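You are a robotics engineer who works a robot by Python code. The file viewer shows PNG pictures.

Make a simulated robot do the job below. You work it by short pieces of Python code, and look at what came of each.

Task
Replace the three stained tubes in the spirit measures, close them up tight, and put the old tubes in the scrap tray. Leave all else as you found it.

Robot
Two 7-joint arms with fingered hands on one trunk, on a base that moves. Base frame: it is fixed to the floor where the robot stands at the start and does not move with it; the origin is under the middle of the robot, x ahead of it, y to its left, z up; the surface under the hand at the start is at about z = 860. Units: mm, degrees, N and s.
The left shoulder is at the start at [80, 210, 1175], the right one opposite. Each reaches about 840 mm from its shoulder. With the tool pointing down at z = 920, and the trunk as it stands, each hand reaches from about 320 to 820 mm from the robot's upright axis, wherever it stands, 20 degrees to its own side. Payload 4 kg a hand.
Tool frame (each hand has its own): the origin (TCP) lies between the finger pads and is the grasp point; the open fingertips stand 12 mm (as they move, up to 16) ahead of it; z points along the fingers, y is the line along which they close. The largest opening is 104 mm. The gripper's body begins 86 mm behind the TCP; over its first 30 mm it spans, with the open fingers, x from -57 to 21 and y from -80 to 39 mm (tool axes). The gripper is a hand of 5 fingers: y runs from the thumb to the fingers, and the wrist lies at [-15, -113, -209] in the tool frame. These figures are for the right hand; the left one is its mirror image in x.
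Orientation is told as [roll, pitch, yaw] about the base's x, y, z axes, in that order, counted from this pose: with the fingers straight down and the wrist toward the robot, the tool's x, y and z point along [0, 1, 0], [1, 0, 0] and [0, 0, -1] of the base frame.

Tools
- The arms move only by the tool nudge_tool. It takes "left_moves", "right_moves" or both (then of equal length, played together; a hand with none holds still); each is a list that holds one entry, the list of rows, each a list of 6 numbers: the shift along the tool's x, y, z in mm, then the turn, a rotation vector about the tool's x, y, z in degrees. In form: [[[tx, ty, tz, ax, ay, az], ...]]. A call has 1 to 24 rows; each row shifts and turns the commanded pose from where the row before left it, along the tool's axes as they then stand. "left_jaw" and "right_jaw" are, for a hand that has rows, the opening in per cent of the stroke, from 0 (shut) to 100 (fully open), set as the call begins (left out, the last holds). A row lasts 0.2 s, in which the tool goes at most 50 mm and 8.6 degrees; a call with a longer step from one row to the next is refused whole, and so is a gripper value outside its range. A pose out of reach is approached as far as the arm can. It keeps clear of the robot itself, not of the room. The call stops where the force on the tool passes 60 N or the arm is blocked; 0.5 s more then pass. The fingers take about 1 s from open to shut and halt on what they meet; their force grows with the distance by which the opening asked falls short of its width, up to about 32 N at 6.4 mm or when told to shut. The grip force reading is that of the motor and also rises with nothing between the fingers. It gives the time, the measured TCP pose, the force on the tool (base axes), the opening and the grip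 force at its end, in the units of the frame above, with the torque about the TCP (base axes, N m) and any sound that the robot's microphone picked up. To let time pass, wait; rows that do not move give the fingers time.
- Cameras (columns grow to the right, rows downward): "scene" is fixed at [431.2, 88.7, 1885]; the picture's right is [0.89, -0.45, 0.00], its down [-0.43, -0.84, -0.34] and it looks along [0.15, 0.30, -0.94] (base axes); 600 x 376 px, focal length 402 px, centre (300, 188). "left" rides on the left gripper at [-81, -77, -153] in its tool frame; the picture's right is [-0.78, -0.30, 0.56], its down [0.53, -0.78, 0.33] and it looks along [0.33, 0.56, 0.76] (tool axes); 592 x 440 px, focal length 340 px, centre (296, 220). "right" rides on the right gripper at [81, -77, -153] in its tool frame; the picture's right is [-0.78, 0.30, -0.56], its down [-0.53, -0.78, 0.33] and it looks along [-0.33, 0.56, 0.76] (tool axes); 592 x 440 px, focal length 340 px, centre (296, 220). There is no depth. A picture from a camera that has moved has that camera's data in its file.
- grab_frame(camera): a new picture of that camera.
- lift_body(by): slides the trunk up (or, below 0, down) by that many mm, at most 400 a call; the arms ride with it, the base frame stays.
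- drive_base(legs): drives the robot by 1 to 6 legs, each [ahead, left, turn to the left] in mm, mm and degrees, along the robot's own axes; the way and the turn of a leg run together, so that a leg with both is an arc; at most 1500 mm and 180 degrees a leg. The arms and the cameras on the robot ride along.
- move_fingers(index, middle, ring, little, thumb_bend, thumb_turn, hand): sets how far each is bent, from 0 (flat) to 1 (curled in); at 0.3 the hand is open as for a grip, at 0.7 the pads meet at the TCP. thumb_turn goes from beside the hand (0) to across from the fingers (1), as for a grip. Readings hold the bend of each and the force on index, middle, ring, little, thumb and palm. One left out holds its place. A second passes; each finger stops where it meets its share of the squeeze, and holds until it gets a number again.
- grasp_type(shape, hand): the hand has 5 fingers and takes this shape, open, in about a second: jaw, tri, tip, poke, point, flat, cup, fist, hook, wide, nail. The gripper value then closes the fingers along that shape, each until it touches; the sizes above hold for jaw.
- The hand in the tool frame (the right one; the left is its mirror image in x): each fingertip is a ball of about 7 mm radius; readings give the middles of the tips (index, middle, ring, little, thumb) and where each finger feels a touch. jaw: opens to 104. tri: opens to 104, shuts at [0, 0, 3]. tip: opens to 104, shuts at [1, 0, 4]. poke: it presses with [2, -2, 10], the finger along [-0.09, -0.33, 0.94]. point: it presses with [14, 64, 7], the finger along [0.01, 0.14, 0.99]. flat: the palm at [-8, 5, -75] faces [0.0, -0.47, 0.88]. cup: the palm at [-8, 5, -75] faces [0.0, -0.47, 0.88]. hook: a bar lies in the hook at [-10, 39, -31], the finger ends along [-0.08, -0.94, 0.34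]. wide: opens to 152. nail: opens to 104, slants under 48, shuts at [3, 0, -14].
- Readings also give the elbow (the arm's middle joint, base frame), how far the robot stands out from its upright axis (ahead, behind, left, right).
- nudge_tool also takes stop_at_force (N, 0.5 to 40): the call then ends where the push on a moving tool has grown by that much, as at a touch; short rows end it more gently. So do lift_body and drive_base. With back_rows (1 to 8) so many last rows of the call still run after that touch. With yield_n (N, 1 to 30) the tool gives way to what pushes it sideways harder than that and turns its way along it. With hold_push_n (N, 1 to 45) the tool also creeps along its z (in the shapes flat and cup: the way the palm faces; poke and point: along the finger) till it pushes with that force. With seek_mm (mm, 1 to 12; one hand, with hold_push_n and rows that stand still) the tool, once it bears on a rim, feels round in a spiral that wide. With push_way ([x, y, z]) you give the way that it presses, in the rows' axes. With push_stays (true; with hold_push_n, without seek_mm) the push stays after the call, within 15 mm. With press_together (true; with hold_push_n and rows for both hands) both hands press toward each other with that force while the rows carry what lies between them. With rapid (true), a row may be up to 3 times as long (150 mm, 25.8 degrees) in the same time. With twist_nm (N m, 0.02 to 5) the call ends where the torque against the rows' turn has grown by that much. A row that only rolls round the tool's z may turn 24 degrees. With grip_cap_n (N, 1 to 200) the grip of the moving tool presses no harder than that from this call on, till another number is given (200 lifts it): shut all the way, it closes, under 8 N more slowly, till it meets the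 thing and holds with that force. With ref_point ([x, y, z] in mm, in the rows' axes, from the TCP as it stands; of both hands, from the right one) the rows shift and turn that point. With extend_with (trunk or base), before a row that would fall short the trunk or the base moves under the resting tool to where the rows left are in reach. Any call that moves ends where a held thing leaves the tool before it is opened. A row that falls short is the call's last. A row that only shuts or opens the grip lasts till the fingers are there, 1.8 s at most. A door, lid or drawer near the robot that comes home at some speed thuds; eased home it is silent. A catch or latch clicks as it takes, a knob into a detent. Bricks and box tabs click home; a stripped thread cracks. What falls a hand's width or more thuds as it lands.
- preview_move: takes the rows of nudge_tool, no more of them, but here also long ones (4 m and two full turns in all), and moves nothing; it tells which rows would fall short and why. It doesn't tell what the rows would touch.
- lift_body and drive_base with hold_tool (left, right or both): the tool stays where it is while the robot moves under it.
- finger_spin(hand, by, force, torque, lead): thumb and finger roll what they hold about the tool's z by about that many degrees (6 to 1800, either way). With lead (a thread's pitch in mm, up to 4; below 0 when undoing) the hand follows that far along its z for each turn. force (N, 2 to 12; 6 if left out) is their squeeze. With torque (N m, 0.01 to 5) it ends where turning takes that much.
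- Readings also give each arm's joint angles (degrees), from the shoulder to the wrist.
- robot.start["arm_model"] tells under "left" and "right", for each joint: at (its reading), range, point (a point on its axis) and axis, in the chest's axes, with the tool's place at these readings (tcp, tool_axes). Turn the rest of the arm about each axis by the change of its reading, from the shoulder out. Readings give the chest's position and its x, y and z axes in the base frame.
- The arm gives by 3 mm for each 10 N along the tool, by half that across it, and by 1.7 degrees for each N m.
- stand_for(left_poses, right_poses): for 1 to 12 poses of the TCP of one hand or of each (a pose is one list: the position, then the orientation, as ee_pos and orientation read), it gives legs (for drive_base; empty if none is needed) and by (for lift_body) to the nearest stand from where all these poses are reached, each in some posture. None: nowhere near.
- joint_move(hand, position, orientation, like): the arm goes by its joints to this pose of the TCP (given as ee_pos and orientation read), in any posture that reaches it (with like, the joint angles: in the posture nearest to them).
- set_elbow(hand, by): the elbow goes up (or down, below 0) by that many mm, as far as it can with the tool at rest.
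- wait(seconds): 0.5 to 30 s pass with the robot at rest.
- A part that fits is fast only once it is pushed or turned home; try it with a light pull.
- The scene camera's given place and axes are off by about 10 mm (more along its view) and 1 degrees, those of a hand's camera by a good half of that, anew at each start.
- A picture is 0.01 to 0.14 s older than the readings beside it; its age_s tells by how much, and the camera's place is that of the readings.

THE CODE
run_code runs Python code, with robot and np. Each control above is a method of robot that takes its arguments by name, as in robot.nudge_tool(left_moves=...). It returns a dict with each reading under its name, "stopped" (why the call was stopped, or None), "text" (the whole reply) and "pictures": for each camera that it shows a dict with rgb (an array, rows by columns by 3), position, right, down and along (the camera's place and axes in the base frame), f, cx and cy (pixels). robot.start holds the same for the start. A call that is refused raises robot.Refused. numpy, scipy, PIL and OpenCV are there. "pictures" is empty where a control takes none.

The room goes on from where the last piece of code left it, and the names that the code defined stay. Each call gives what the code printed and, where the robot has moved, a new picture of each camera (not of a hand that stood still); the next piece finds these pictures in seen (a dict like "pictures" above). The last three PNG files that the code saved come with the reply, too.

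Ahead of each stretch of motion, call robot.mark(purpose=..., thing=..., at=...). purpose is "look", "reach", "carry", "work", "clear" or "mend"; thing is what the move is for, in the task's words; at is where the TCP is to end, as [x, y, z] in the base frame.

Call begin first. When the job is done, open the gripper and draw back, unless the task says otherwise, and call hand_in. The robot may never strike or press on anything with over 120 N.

Request:
begin()

```text
The code runs in /workdir/runs/start0.
time: 0.0
left_ee_pos: [390.9, 383.5, 1097.7]
left_orientation: [-0.1, 0.1, 0.1]
left_ft_force: [-0.1, 0.0, -0.3]
left_moment: [-0.02, -0.03, -0.02]
left_finger_gap: 103.6
left_finger_force: 0.0
left_shape: jaw
left_bend: [0.3, 0.3, 0.3, 0.3, 0.3, 0.97]
left_finger forces: [0.0, 0.1, 0.0, 0.0, 0.0, 0.0]
left_fingertips: [[-6.0, 57.9, 3.7], [10.5, 59.1, 4.0], [28.4, 59.6, 0.0], [43.5, 56.6, -18.4], [-0.2, -59.5, 2.5]]
left_joint angles: [72.6, 67.8, -31.6, 112.3, 68.5, -115.3, 12.5]
left_elbow: [152.1, 471.7, 1044.8]
right_ee_pos: [492.5, -24.1, 1124.1]
right_orientation: [0.0, 0.1, 0.0]
right_ft_force: [0.2, 0.5, -0.4]
right_moment: [-0.05, -0.04, -0.01]
right_finger_gap: 103.7
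right_finger_force: 0.1
right_shape: jaw
right_bend: [0.3, 0.3, 0.3, 0.3, 0.3, 0.97]
right_finger forces: [0.0, 0.1, 0.0, 0.1, 0.0, 0.0]
right_fingertips: [[5.8, 57.2, 3.3], [-11.0, 58.5, 4.5], [-28.0, 58.6, 0.2], [-42.4, 57.0, -18.7], [0.5, -59.4, 2.0]]
right_joint angles: [-50.1, 72.1, 25.4, 94.7, -50.1, -115.4, -7.8]
right_elbow: [254.9, 8.6, 1068.8]
trunk travel left (down, up): [-550.0, 290.0]
robot x, y, heading: [-1.2, 4.8, 0.2]
stands out: [569.0, 270.0, 542.0, 299.0]
chest position: [2.4, 1.7, 1175.3]
chest axes: [[1.0, 0.0, -0.0022], [0.0, 1.0, -0.0017], [0.0022, 0.0017, 1.0]]
at 0 s; pictures: scene, right, left
```

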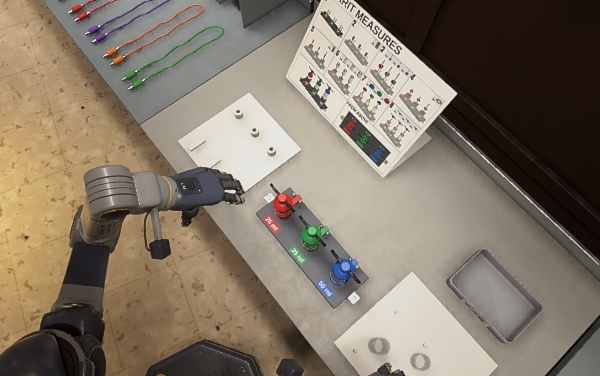

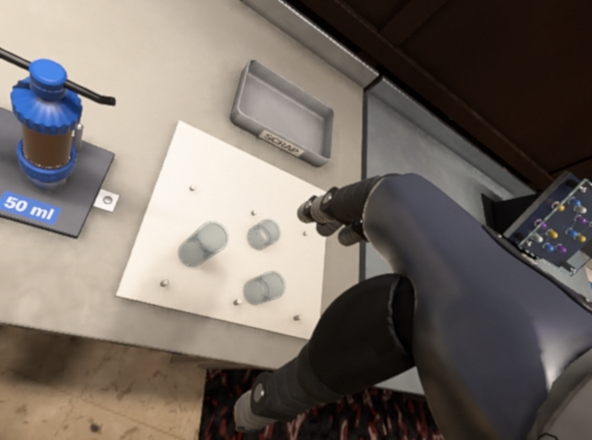

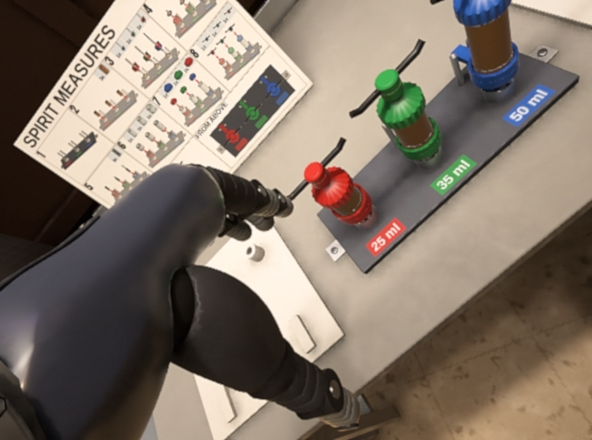

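```python
from PIL import Image
import cv2, os
print(robot.start.keys())
P=robot.start['pictures']
for k,v in P.items():
    print(k,{a:(b if a!='rgb' else b.shape) for a,b in v.items()})
def crop(pic,box,s,name):
    im=Image.fromarray(pic['rgb'] if isinstance(pic,dict) else pic).crop(box)
    im=im.resize((int(im.width*s),int(im.height*s)),Image.LANCZOS); im.save(name); return im
crop(P['scene'],(270,0,470,190),6,'a.png')
crop(P['left'],(0,0,330,220),4,'b.png')
crop(P['scene'],(160,80,560,376),3.5,'c.png')
print(robot.start['arm_model'])
```

```text
dict_keys(['stopped', 'text', 'time', 'left_ee_pos', 'left_orientation', 'left_ft_force', 'left_moment', 'left_finger_gap', 'left_finger_force', 'left_shape', 'left_bend', 'left_finger forces', 'left_fingertips', 'left_joint angles', 'left_elbow', 'right_ee_pos', 'right_orientation', 'right_ft_force', 'right_moment', 'right_finger_gap', 'right_finger_force', 'right_shape', 'right_bend', 'right_finger forces', 'right_fingertips', 'right_joint angles', 'right_elbow', 'trunk travel left (down, up)', 'robot x, y, heading', 'stands out', 'chest position', 'chest axes', 'pictures', 'arm_model'])
scene {'position': array([ 431.2,   88.7, 1885. ]), 'right': array([ 0.8921, -0.4517,  0.    ]), 'down': array([-0.4255, -0.8404, -0.3356]), 'along': array([ 0.1516,  0.2994, -0.942 ]), 'f': 401.8, 'cx': 300.0, 'cy': 188.0, 'age_s': 0.101, 'rgb': (376, 600, 3)}
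right {'position': array([ 416.5,   57.2, 1277.6]), 'right': array([ 0.2962, -0.7755,  0.5576]), 'down': array([-0.7775, -0.5349, -0.3308]), 'along': array([ 0.5547, -0.3356, -0.7614]), 'f': 339.5, 'cx': 296.0, 'cy': 220.0, 'age_s': 0.09, 'rgb': (440, 592, 3)}
left {'position': array([ 316.4,  301.4, 1250.4]), 'right': array([-0.2973, -0.777 , -0.5548]), 'down': array([-0.777 ,  0.5346, -0.3324]), 'along': array([ 0.5548,  0.3322, -0.7627]), 'f': 339.5, 'cx': 296.0, 'cy': 220.0, 'age_s': 0.097, 'rgb': (440, 592, 3)}
{'left': {'at': [72.58, 67.79, -31.58, 112.28, 68.48, -115.35, 12.48], 'range': [[-107.0, 107.0], [-66.0, 124.0], [-147.0, 147.0], [2.0, 147.0], [-164.0, 164.0], [-115.0, 115.0], [-172.0, 172.0]], 'point': [[77.2, 207.9, 70.6], [77.4, 208.0, 0.6], [102.4, 287.5, -33.2], [148.9, 470.2, -127.9], [181.9, 433.8, -43.1], [272.6, 393.6, 135.2], [314.9, 393.7, 79.4]], 'axis': [[-0.0022, -0.0017, 1.0], [0.9541, -0.2994, 0.0016], [-0.278, -0.884, 0.3758], [0.7546, -0.4431, -0.484], [-0.4446, 0.1972, -0.8738], [-0.1721, -0.9761, -0.1327], [-0.6041, -0.0018, 0.7969]], 'slides': [False, False, False, False, False, False, False], 'tcp': [386.7, 379.0, -73.8], 'tool_axes': [[-0.0001, 1.0, 0.0022], [1.0, 0.0001, 0.0028], [0.0028, 0.0022, -1.0]]}, 'right': {'at': [-50.05, 72.11, 25.43, 94.68, -50.07, -115.38, -7.8], 'range': [[-107.0, 107.0], [-66.0, 124.0], [-147.0, 147.0], [2.0, 147.0], [-164.0, 164.0], [-115.0, 115.0], [-172.0, 172.0]], 'point': [[77.2, -212.1, 69.9], [77.4, -212.0, -0.1], [132.5, -146.3, -27.5], [250.8, 8.3, -108.7], [281.4, -18.0, -19.3], [374.0, -43.3, 160.7], [416.3, -43.3, 105.0]], 'axis': [[0.0022, 0.0017, -1.0], [0.7666, -0.6421, 0.0006], [0.6118, 0.7301, -0.3045], [0.6085, -0.6803, -0.4085], [0.4538, -0.1239, 0.8824], [-0.1085, -0.9906, -0.0833],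 [0.6046, 0.0008, -0.7965]], 'slides': [False, False, False, False, False, False, False], 'tcp': [488.2, -28.1, -48.1], 'tool_axes': [[0.0003, 1.0, 0.0012], [1.0, -0.0003, 0.0035], [0.0035, 0.0012, -1.0]]}}
at 0 s; pictures: a.png, b.png, c.png
```

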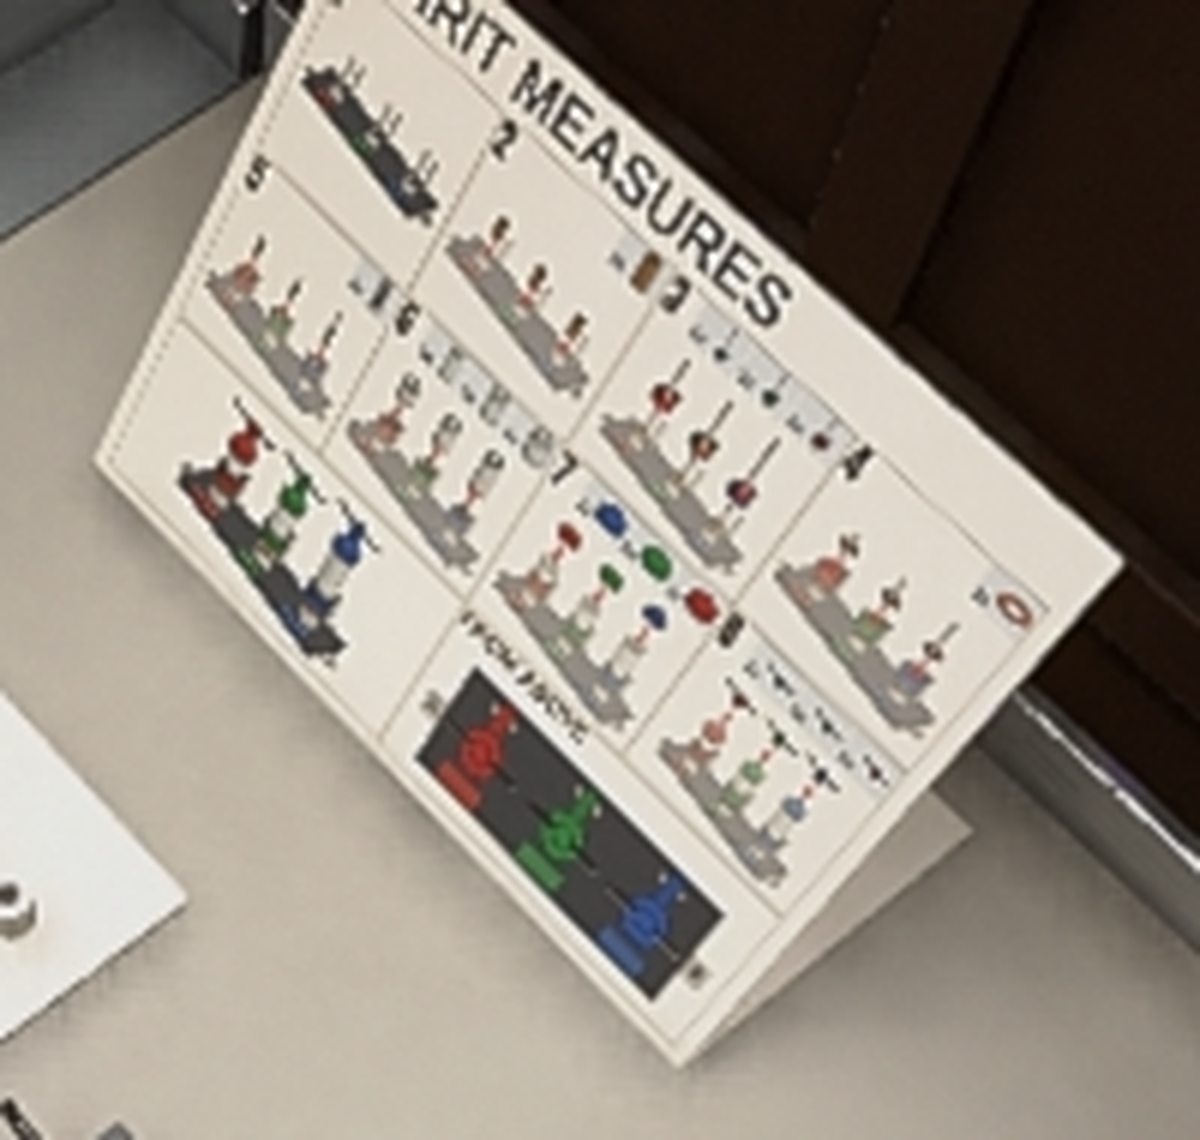

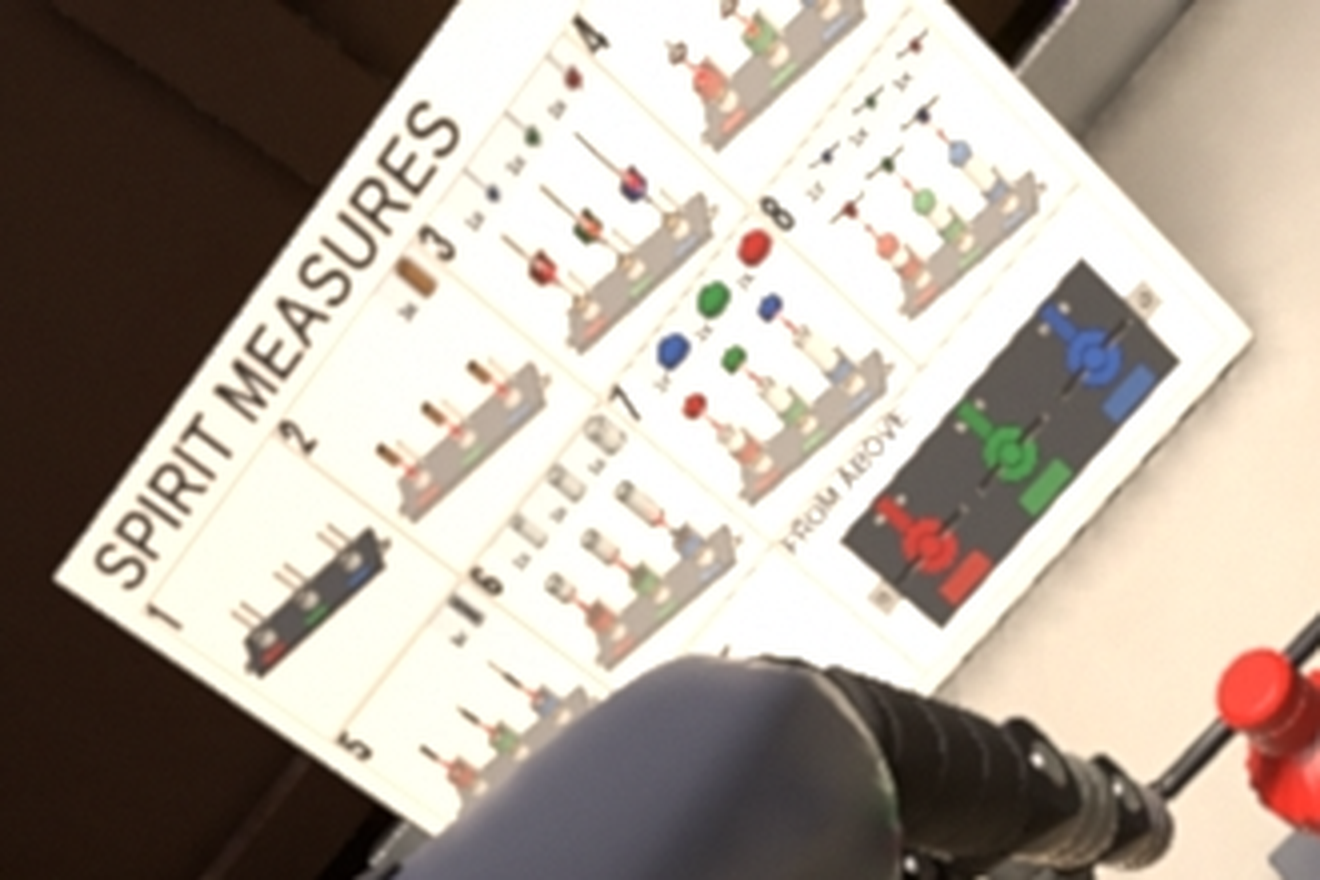

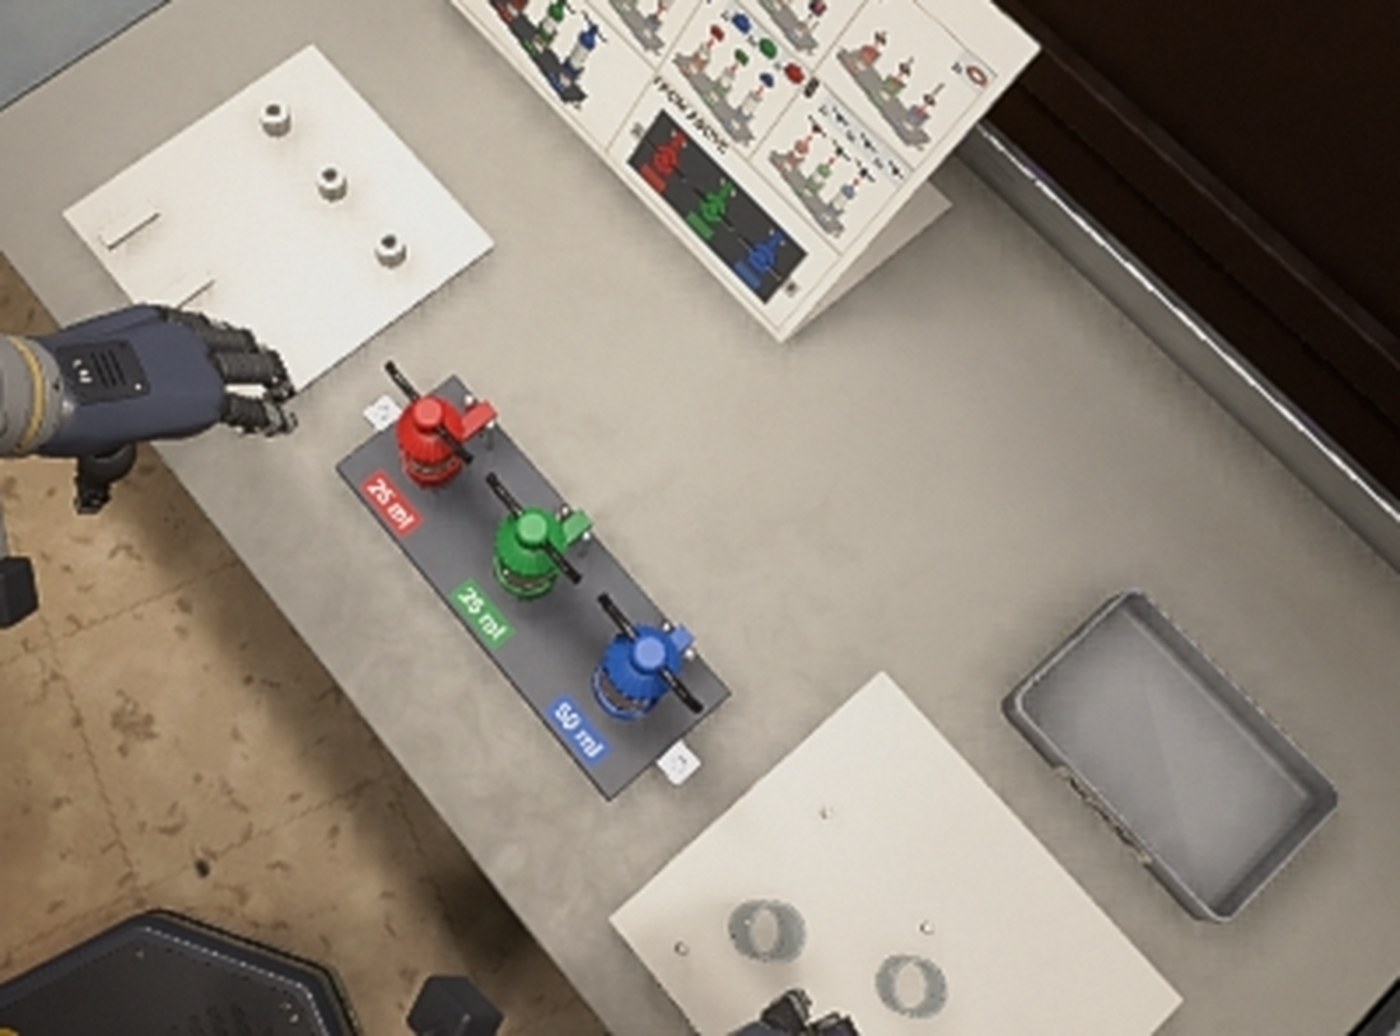

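```python
def avg(cam,n=8):
    acc=None
    for i in range(n):
        r=robot.grab_frame(camera=cam)
        p=r['pictures'][cam] if 'pictures' in r else r
        acc=p['rgb'].astype(float) if acc is None else acc+p['rgb']
    q=dict(p); q['rgb']=np.clip(acc/n+0.5,0,255).astype(np.uint8); return q
S0=avg('scene');L0=avg('left');R0=avg('right')
crop(L0,(280,0,592,290),4.5,'a.png')
crop(R0,(0,30,350,350),4,'b.png')
src=np.float32([[13,144],[ 154,-52],[313,84],[180,228]])
crop(S0,(240,170,390,320),8,'c.png')
print(robot.grab_frame(camera='scene')['text'])
```

```text
taken
at 0 s; pictures: a.png, b.png, c.png
```

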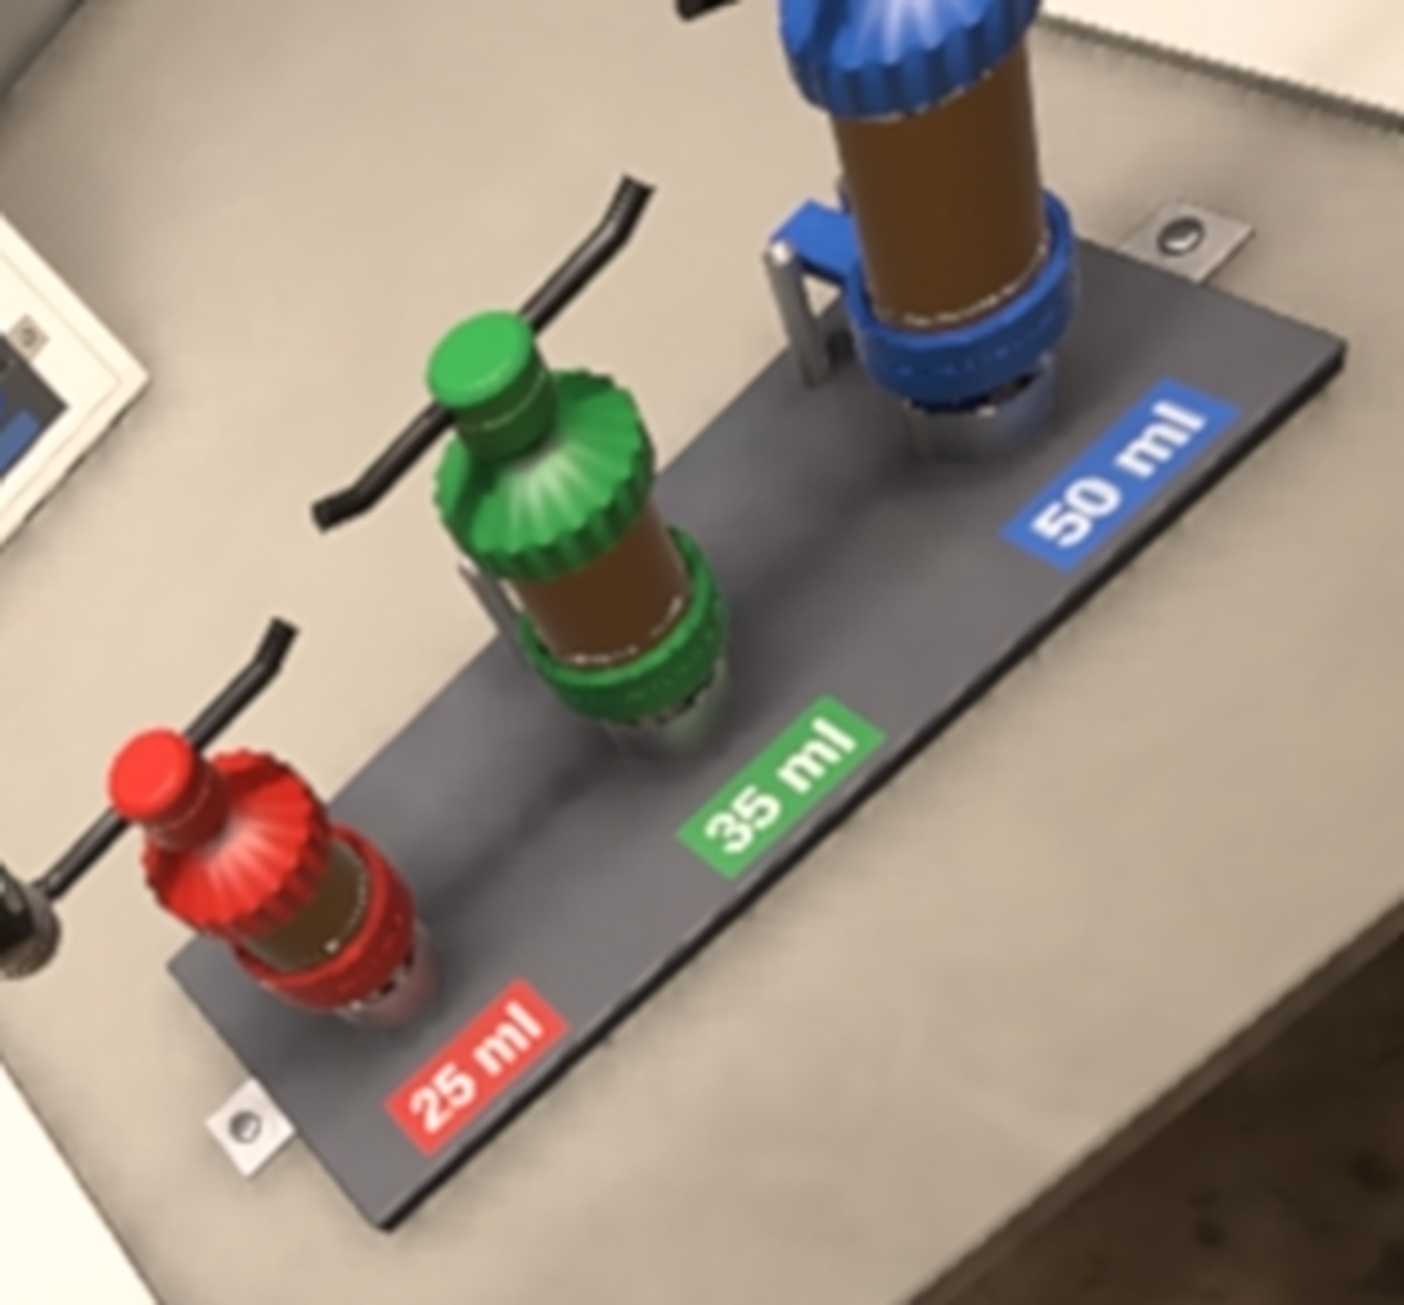

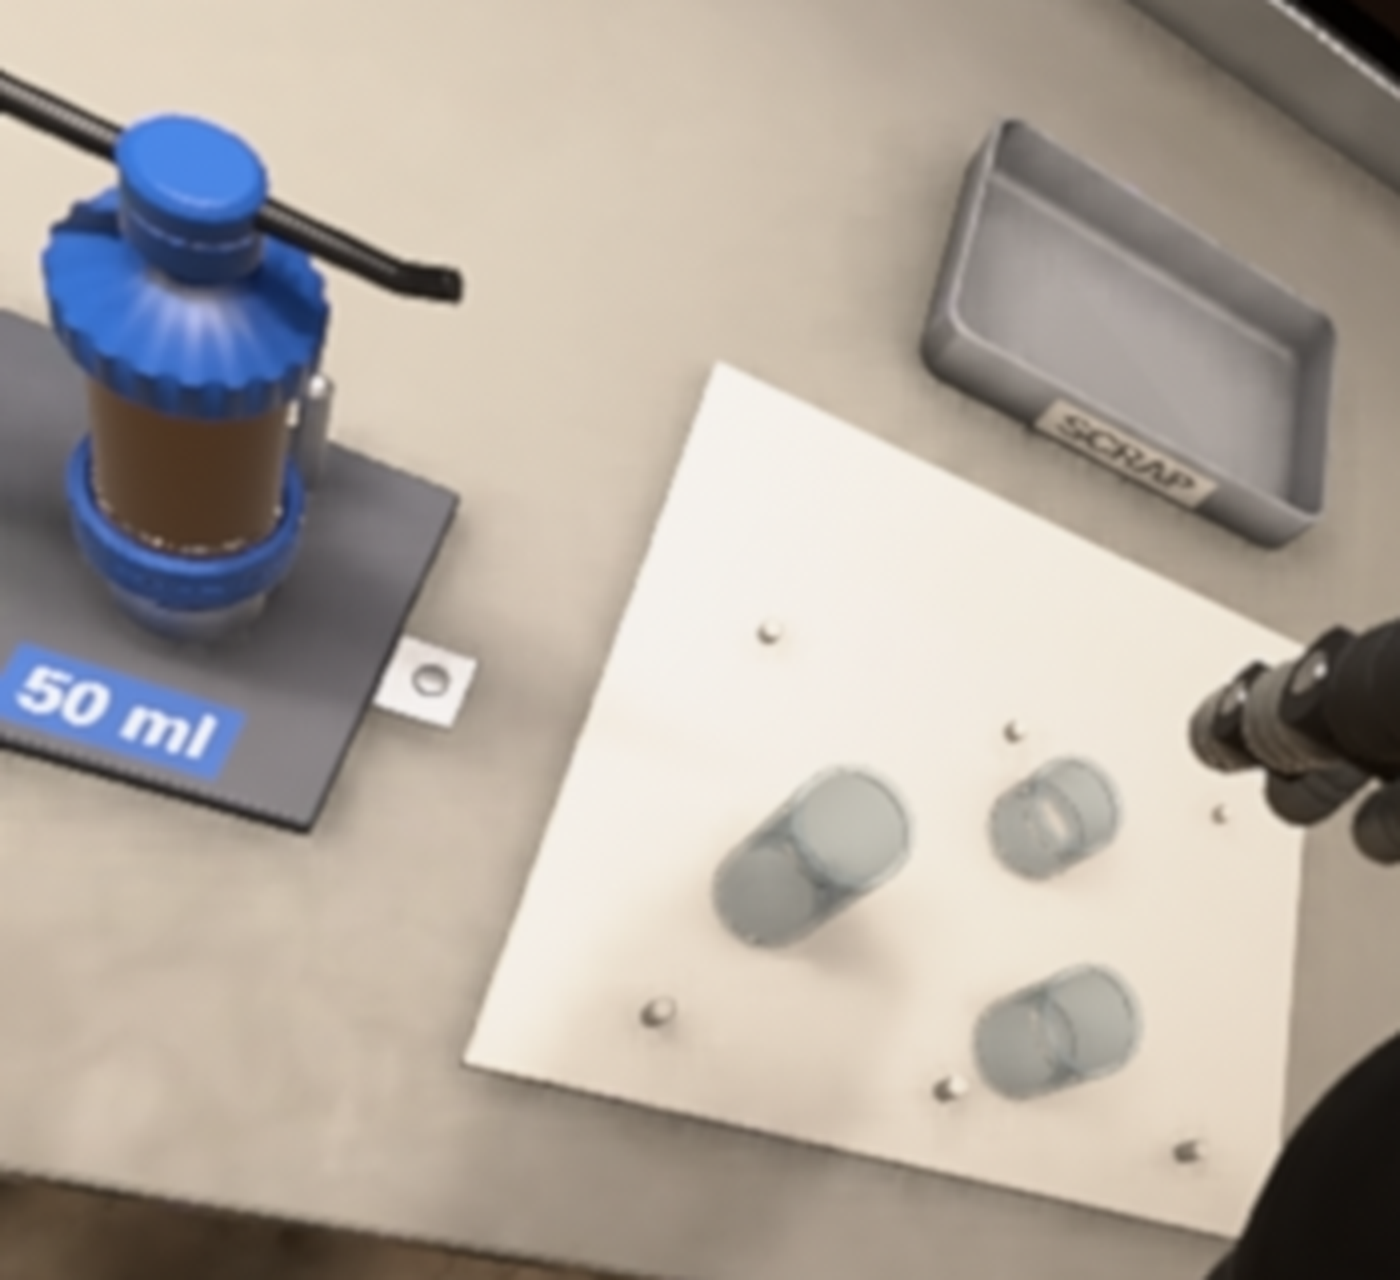

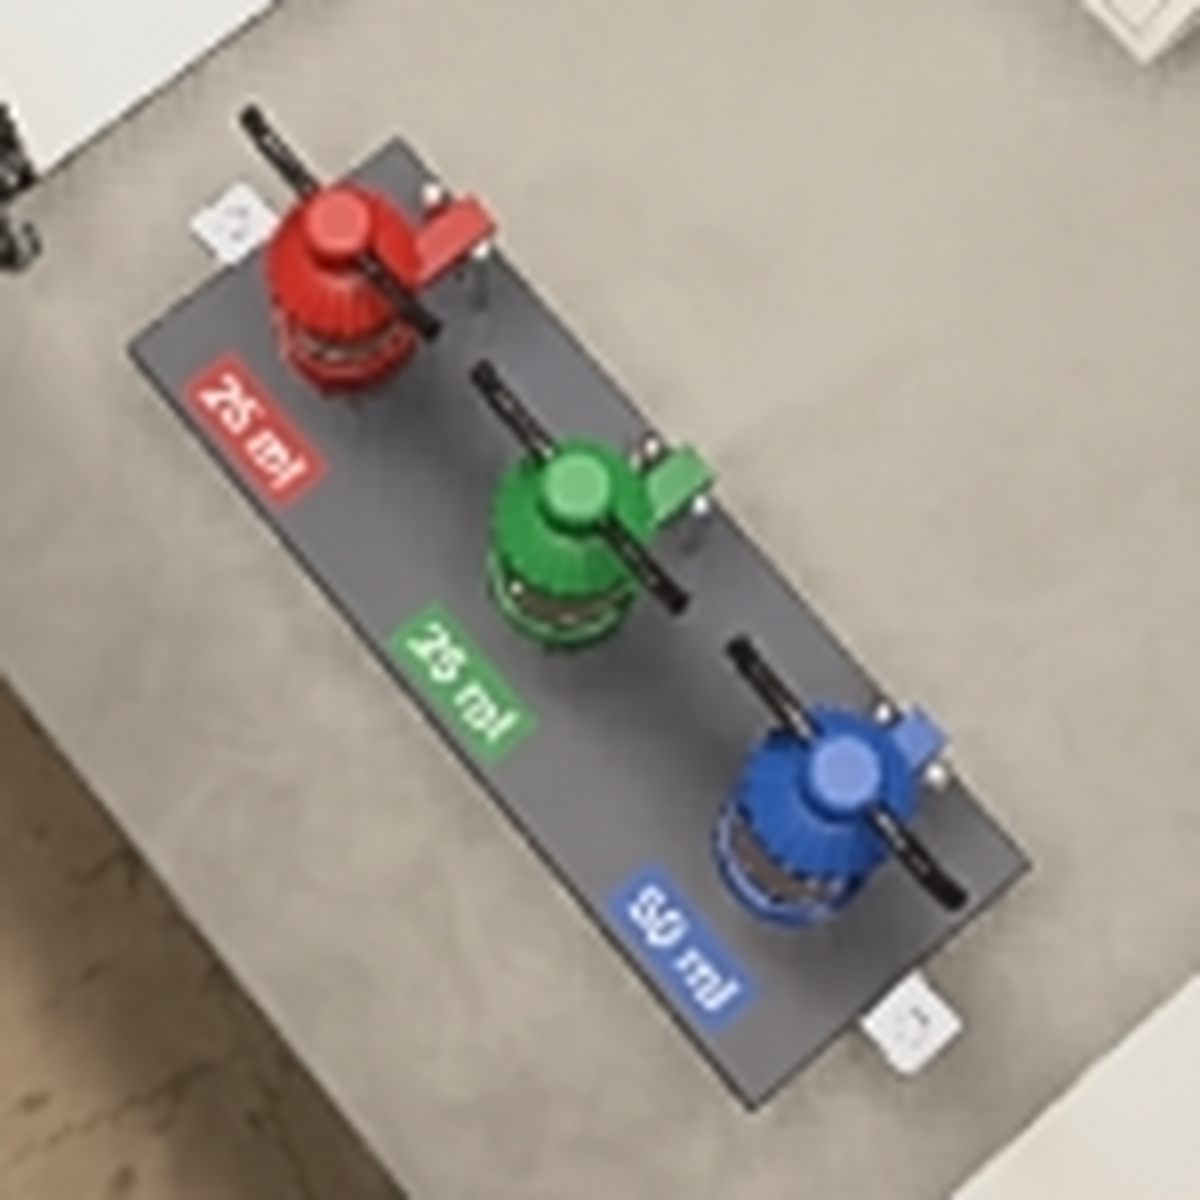

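```python
def ray(p,u,v):
    d=p['along']+p['right']*(u-p['cx'])/p['f']+p['down']*(v-p['cy'])/p['f']
    return np.array(p['position'],float),d/np.linalg.norm(d)
def onz(p,u,v,z):
    o,d=ray(p,u,v); return o+d*(z-o[2])/d[2]
def proj(p,X):
    X=np.asarray(X,float); d=X-p['position']
    w=d@p['along']
    return np.stack([p['cx']+p['f']*(d@p['right'])/w,p['cy']+p['f']*(d@p['down'])/w],-1)
def tri(obs):
    A=np.zeros((3,3));b=np.zeros(3);rs=[]
    for p,u,v in obs:
        o,d=ray(p,u,v);M=np.eye(3)-np.outer(d,d);A+=M;b+=M@o;rs.append((o,M))
    X=np.linalg.solve(A,b)
    return X.round(1),[round(float(np.linalg.norm(M@(X-o))),1) for o,M in rs]
# card rectification from left cam
src=np.float32([[13.5,144.3],[313,84],[270.3,65.3],[210.8,135]])
# use known rectangle: FROM ABOVE plate corners
q=np.float32([[210.8,135],[270.3,65.3],[294.8,90],[236,156.5]])
dst=np.float32([[700,760],[1130,760],[1130,920],[700,920]])
H=cv2.getPerspectiveTransform(q,dst)
im=cv2.warpPerspective(L0['rgb'],H,(1400,1050),flags=cv2.INTER_CUBIC)
im=(255*(im/255.)**2.0).astype(np.uint8)
Image.fromarray(im).save('a.png')
q=np.float32([[270+478/6,665/6],[270+724/6,912/6],[270+655/6,1000/6],[270+415/6,755/6]])
H=cv2.getPerspectiveTransform(q,dst)
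im=cv2.warpPerspective(S0['rgb'],H,(1400,1050),flags=cv2.INTER_CUBIC)
Image.fromarray(im).save('b.png')
def sc(x,y): return (S0,240+x/8,170+y/8)
def lc(x,y): return (L0,280+x/4.5,y/4.5)
def rc(x,y): return (R0,x/4,30+y/4)
print('red knob',tri([sc(338,218),lc(152,775)]))
print('green knob',tri([sc(577,484),lc(480,360)]))
print('blue knob',tri([sc(844,770),rc(190,168)]))
print('tabR',tri([sc(912,1022),rc(430,680),lc(1182,236)]))
print('tabL',tri([sc(236,222),lc(246,1127)]))
print('corner',tri([sc(752,1108),rc(308,822),lc(1342,345)]))
print('cornerL',tri([sc(128,350),lc(385,1218)]))
print('cornerBR',tri([sc(1030,864),rc(457,495)]))
```

```text
red knob (array([ 525.9,  368.5, 1008.8]), [2.9, 2.9])
green knob (array([ 551.4,  268.1, 1019. ]), [5.2, 5.2])
blue knob (array([ 571.4,  161. , 1045. ]), [2.2, 2.2])
tabR (array([588.7, 105.1, 864.8]), [8.5, 2.0, 7.7])
tabL (array([508.6, 422.2, 885. ]), [3.6, 3.6])
corner (array([534.2, 105.6, 869.1]), [10.0, 2.0, 8.4])
cornerL (array([458.7, 393.7, 900.1]), [3.3, 3.3])
cornerBR (array([635., 126., 884.]), [4.4, 4.4])
at 0 s; pictures: a.png, b.png
```

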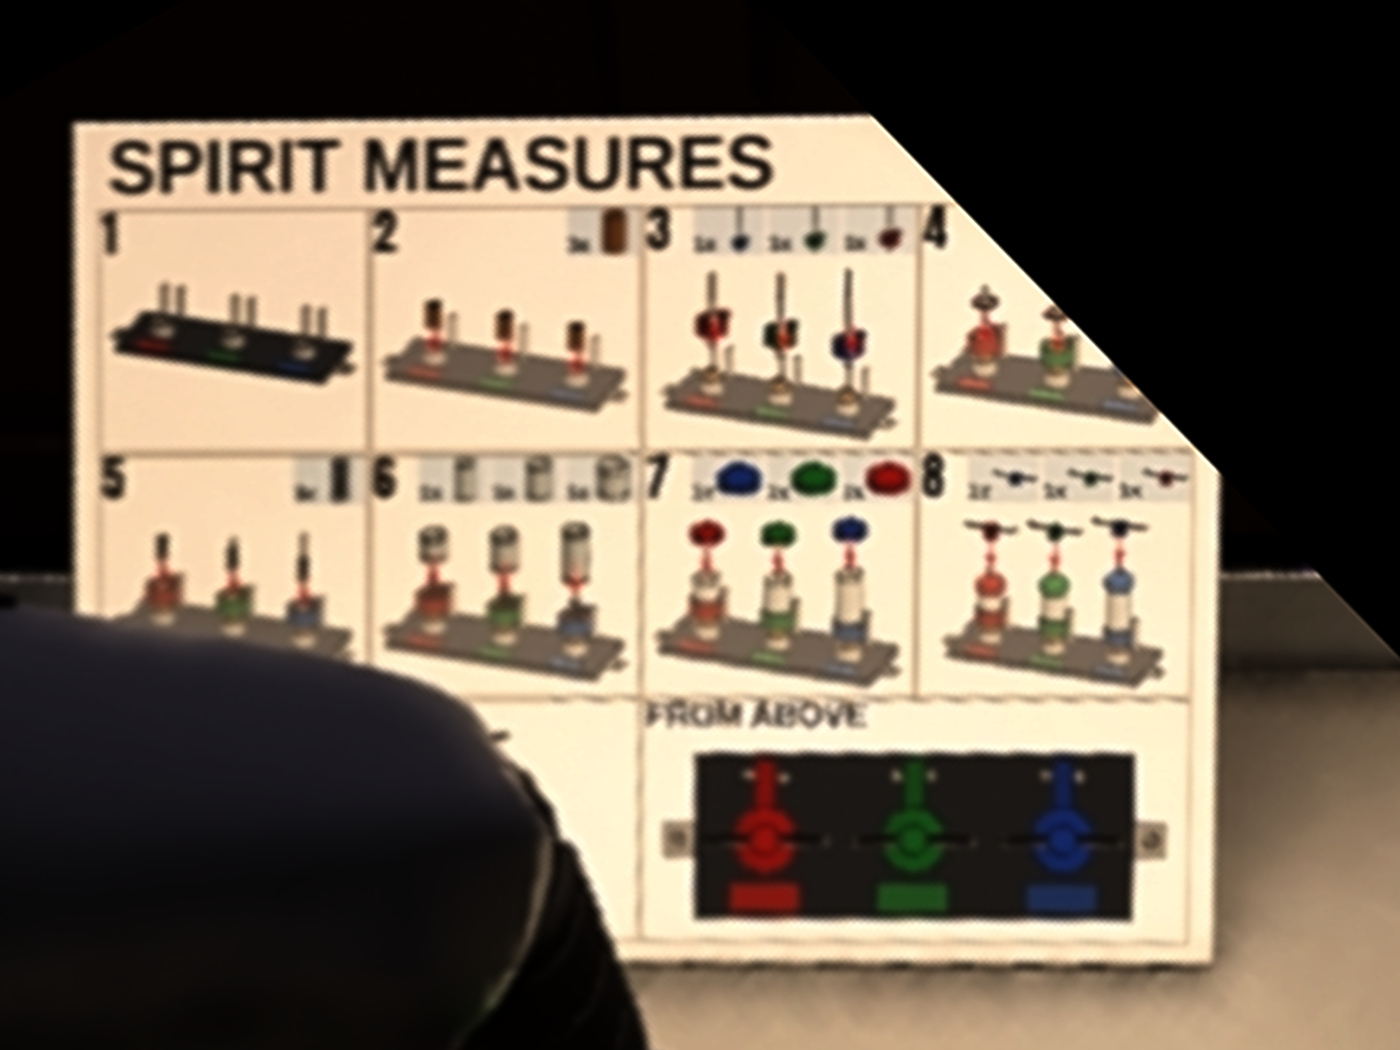

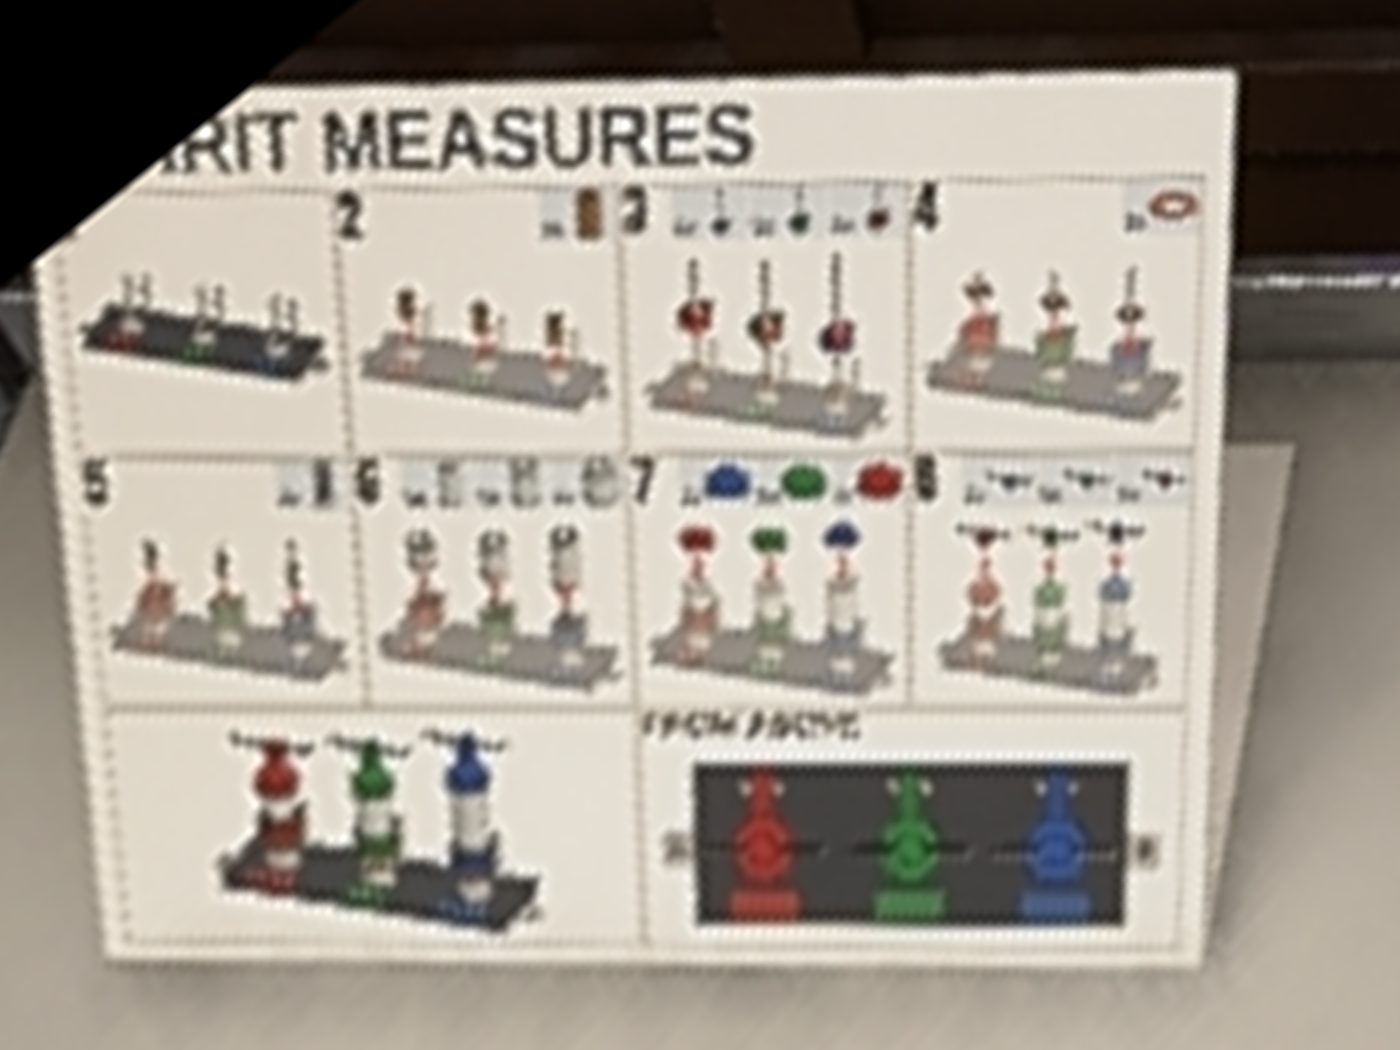

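```python
def s2(x,y): return (S0,160+x/3.5,80+y/3.5)
for n,xy in dict(lm1=(312,45),lm2=(493,243),lm3=(300,390),lm4=(64,213),b1=(274,112),b2=(331,178),b3=(389,243),rm1=(882,673),rm2=(610,918),rm3=(1182,1000),t1=(755,930),t2=(900,985),tr1=(1132,590),tr2=(1338,795),tr3=(1215,922),tr4=(1002,710),card=(780,342),card2=(950,205),e1=(0,250),e2=(600,1030)).items():
    print(n,onz(*s2(*xy),860).round())
print('R')
for n,xy in dict(rm1=(718,362),rm2=(465,1060),tA=(772,890),tB=(1035,832),tC=(1025,1045),p1=(768,635),p2=(1012,735),p3=(1218,817),p4=(652,1016),p5=(944,1093),p6=(1183,1155),e1=(0,1170),e2=(750,1280),tab=(430,680)).items():
    print(n,onz(*rc(*xy),860).round())
crop(S0,(170,85,310,215),8,'a.png')
crop(L0,(180,200,380,440),5,'b.png')
crop(S0,(325,235,555,376),6,'c.png')
```

```text
lm1 [597. 749. 860.]
lm2 [650. 516. 860.]
lm3 [461. 472. 860.]
lm4 [353. 696. 860.]
b1 [542. 704. 860.]
b2 [559. 627. 860.]
b3 [576. 553. 860.]
rm1 [746.  86. 860.]
rm2 [493.  30. 860.]
rm3 [ 809. -188.  860.]
t1 [577. -22. 860.]
t2 [646. -95. 860.]
tr1 [942.  54. 860.]
tr2 [ 986. -130.  860.]
tr3 [ 859. -159.  860.]
tr4 [809.  25. 860.]
card [812. 339. 860.]
card2 [995. 379. 860.]
e1 [296. 688. 860.]
e2 [454. -29. 860.]
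R
rm1 [749. 100. 860.]
rm2 [500.  41. 860.]
tA [586.  -9. 860.]
tB [656. -81. 860.]
tC [ 583. -109.  860.]
p1 [665.  35. 860.]
p2 [685. -58. 860.]
p3 [ 707. -150.  860.]
p4 [534.   4. 860.]
p5 [555. -89. 860.]
p6 [ 576. -182.  860.]
e1 [436. 113. 860.]
e2 [480. -57. 860.]
tab [590. 107. 860.]
at 0 s; pictures: a.png, b.png, c.png
```

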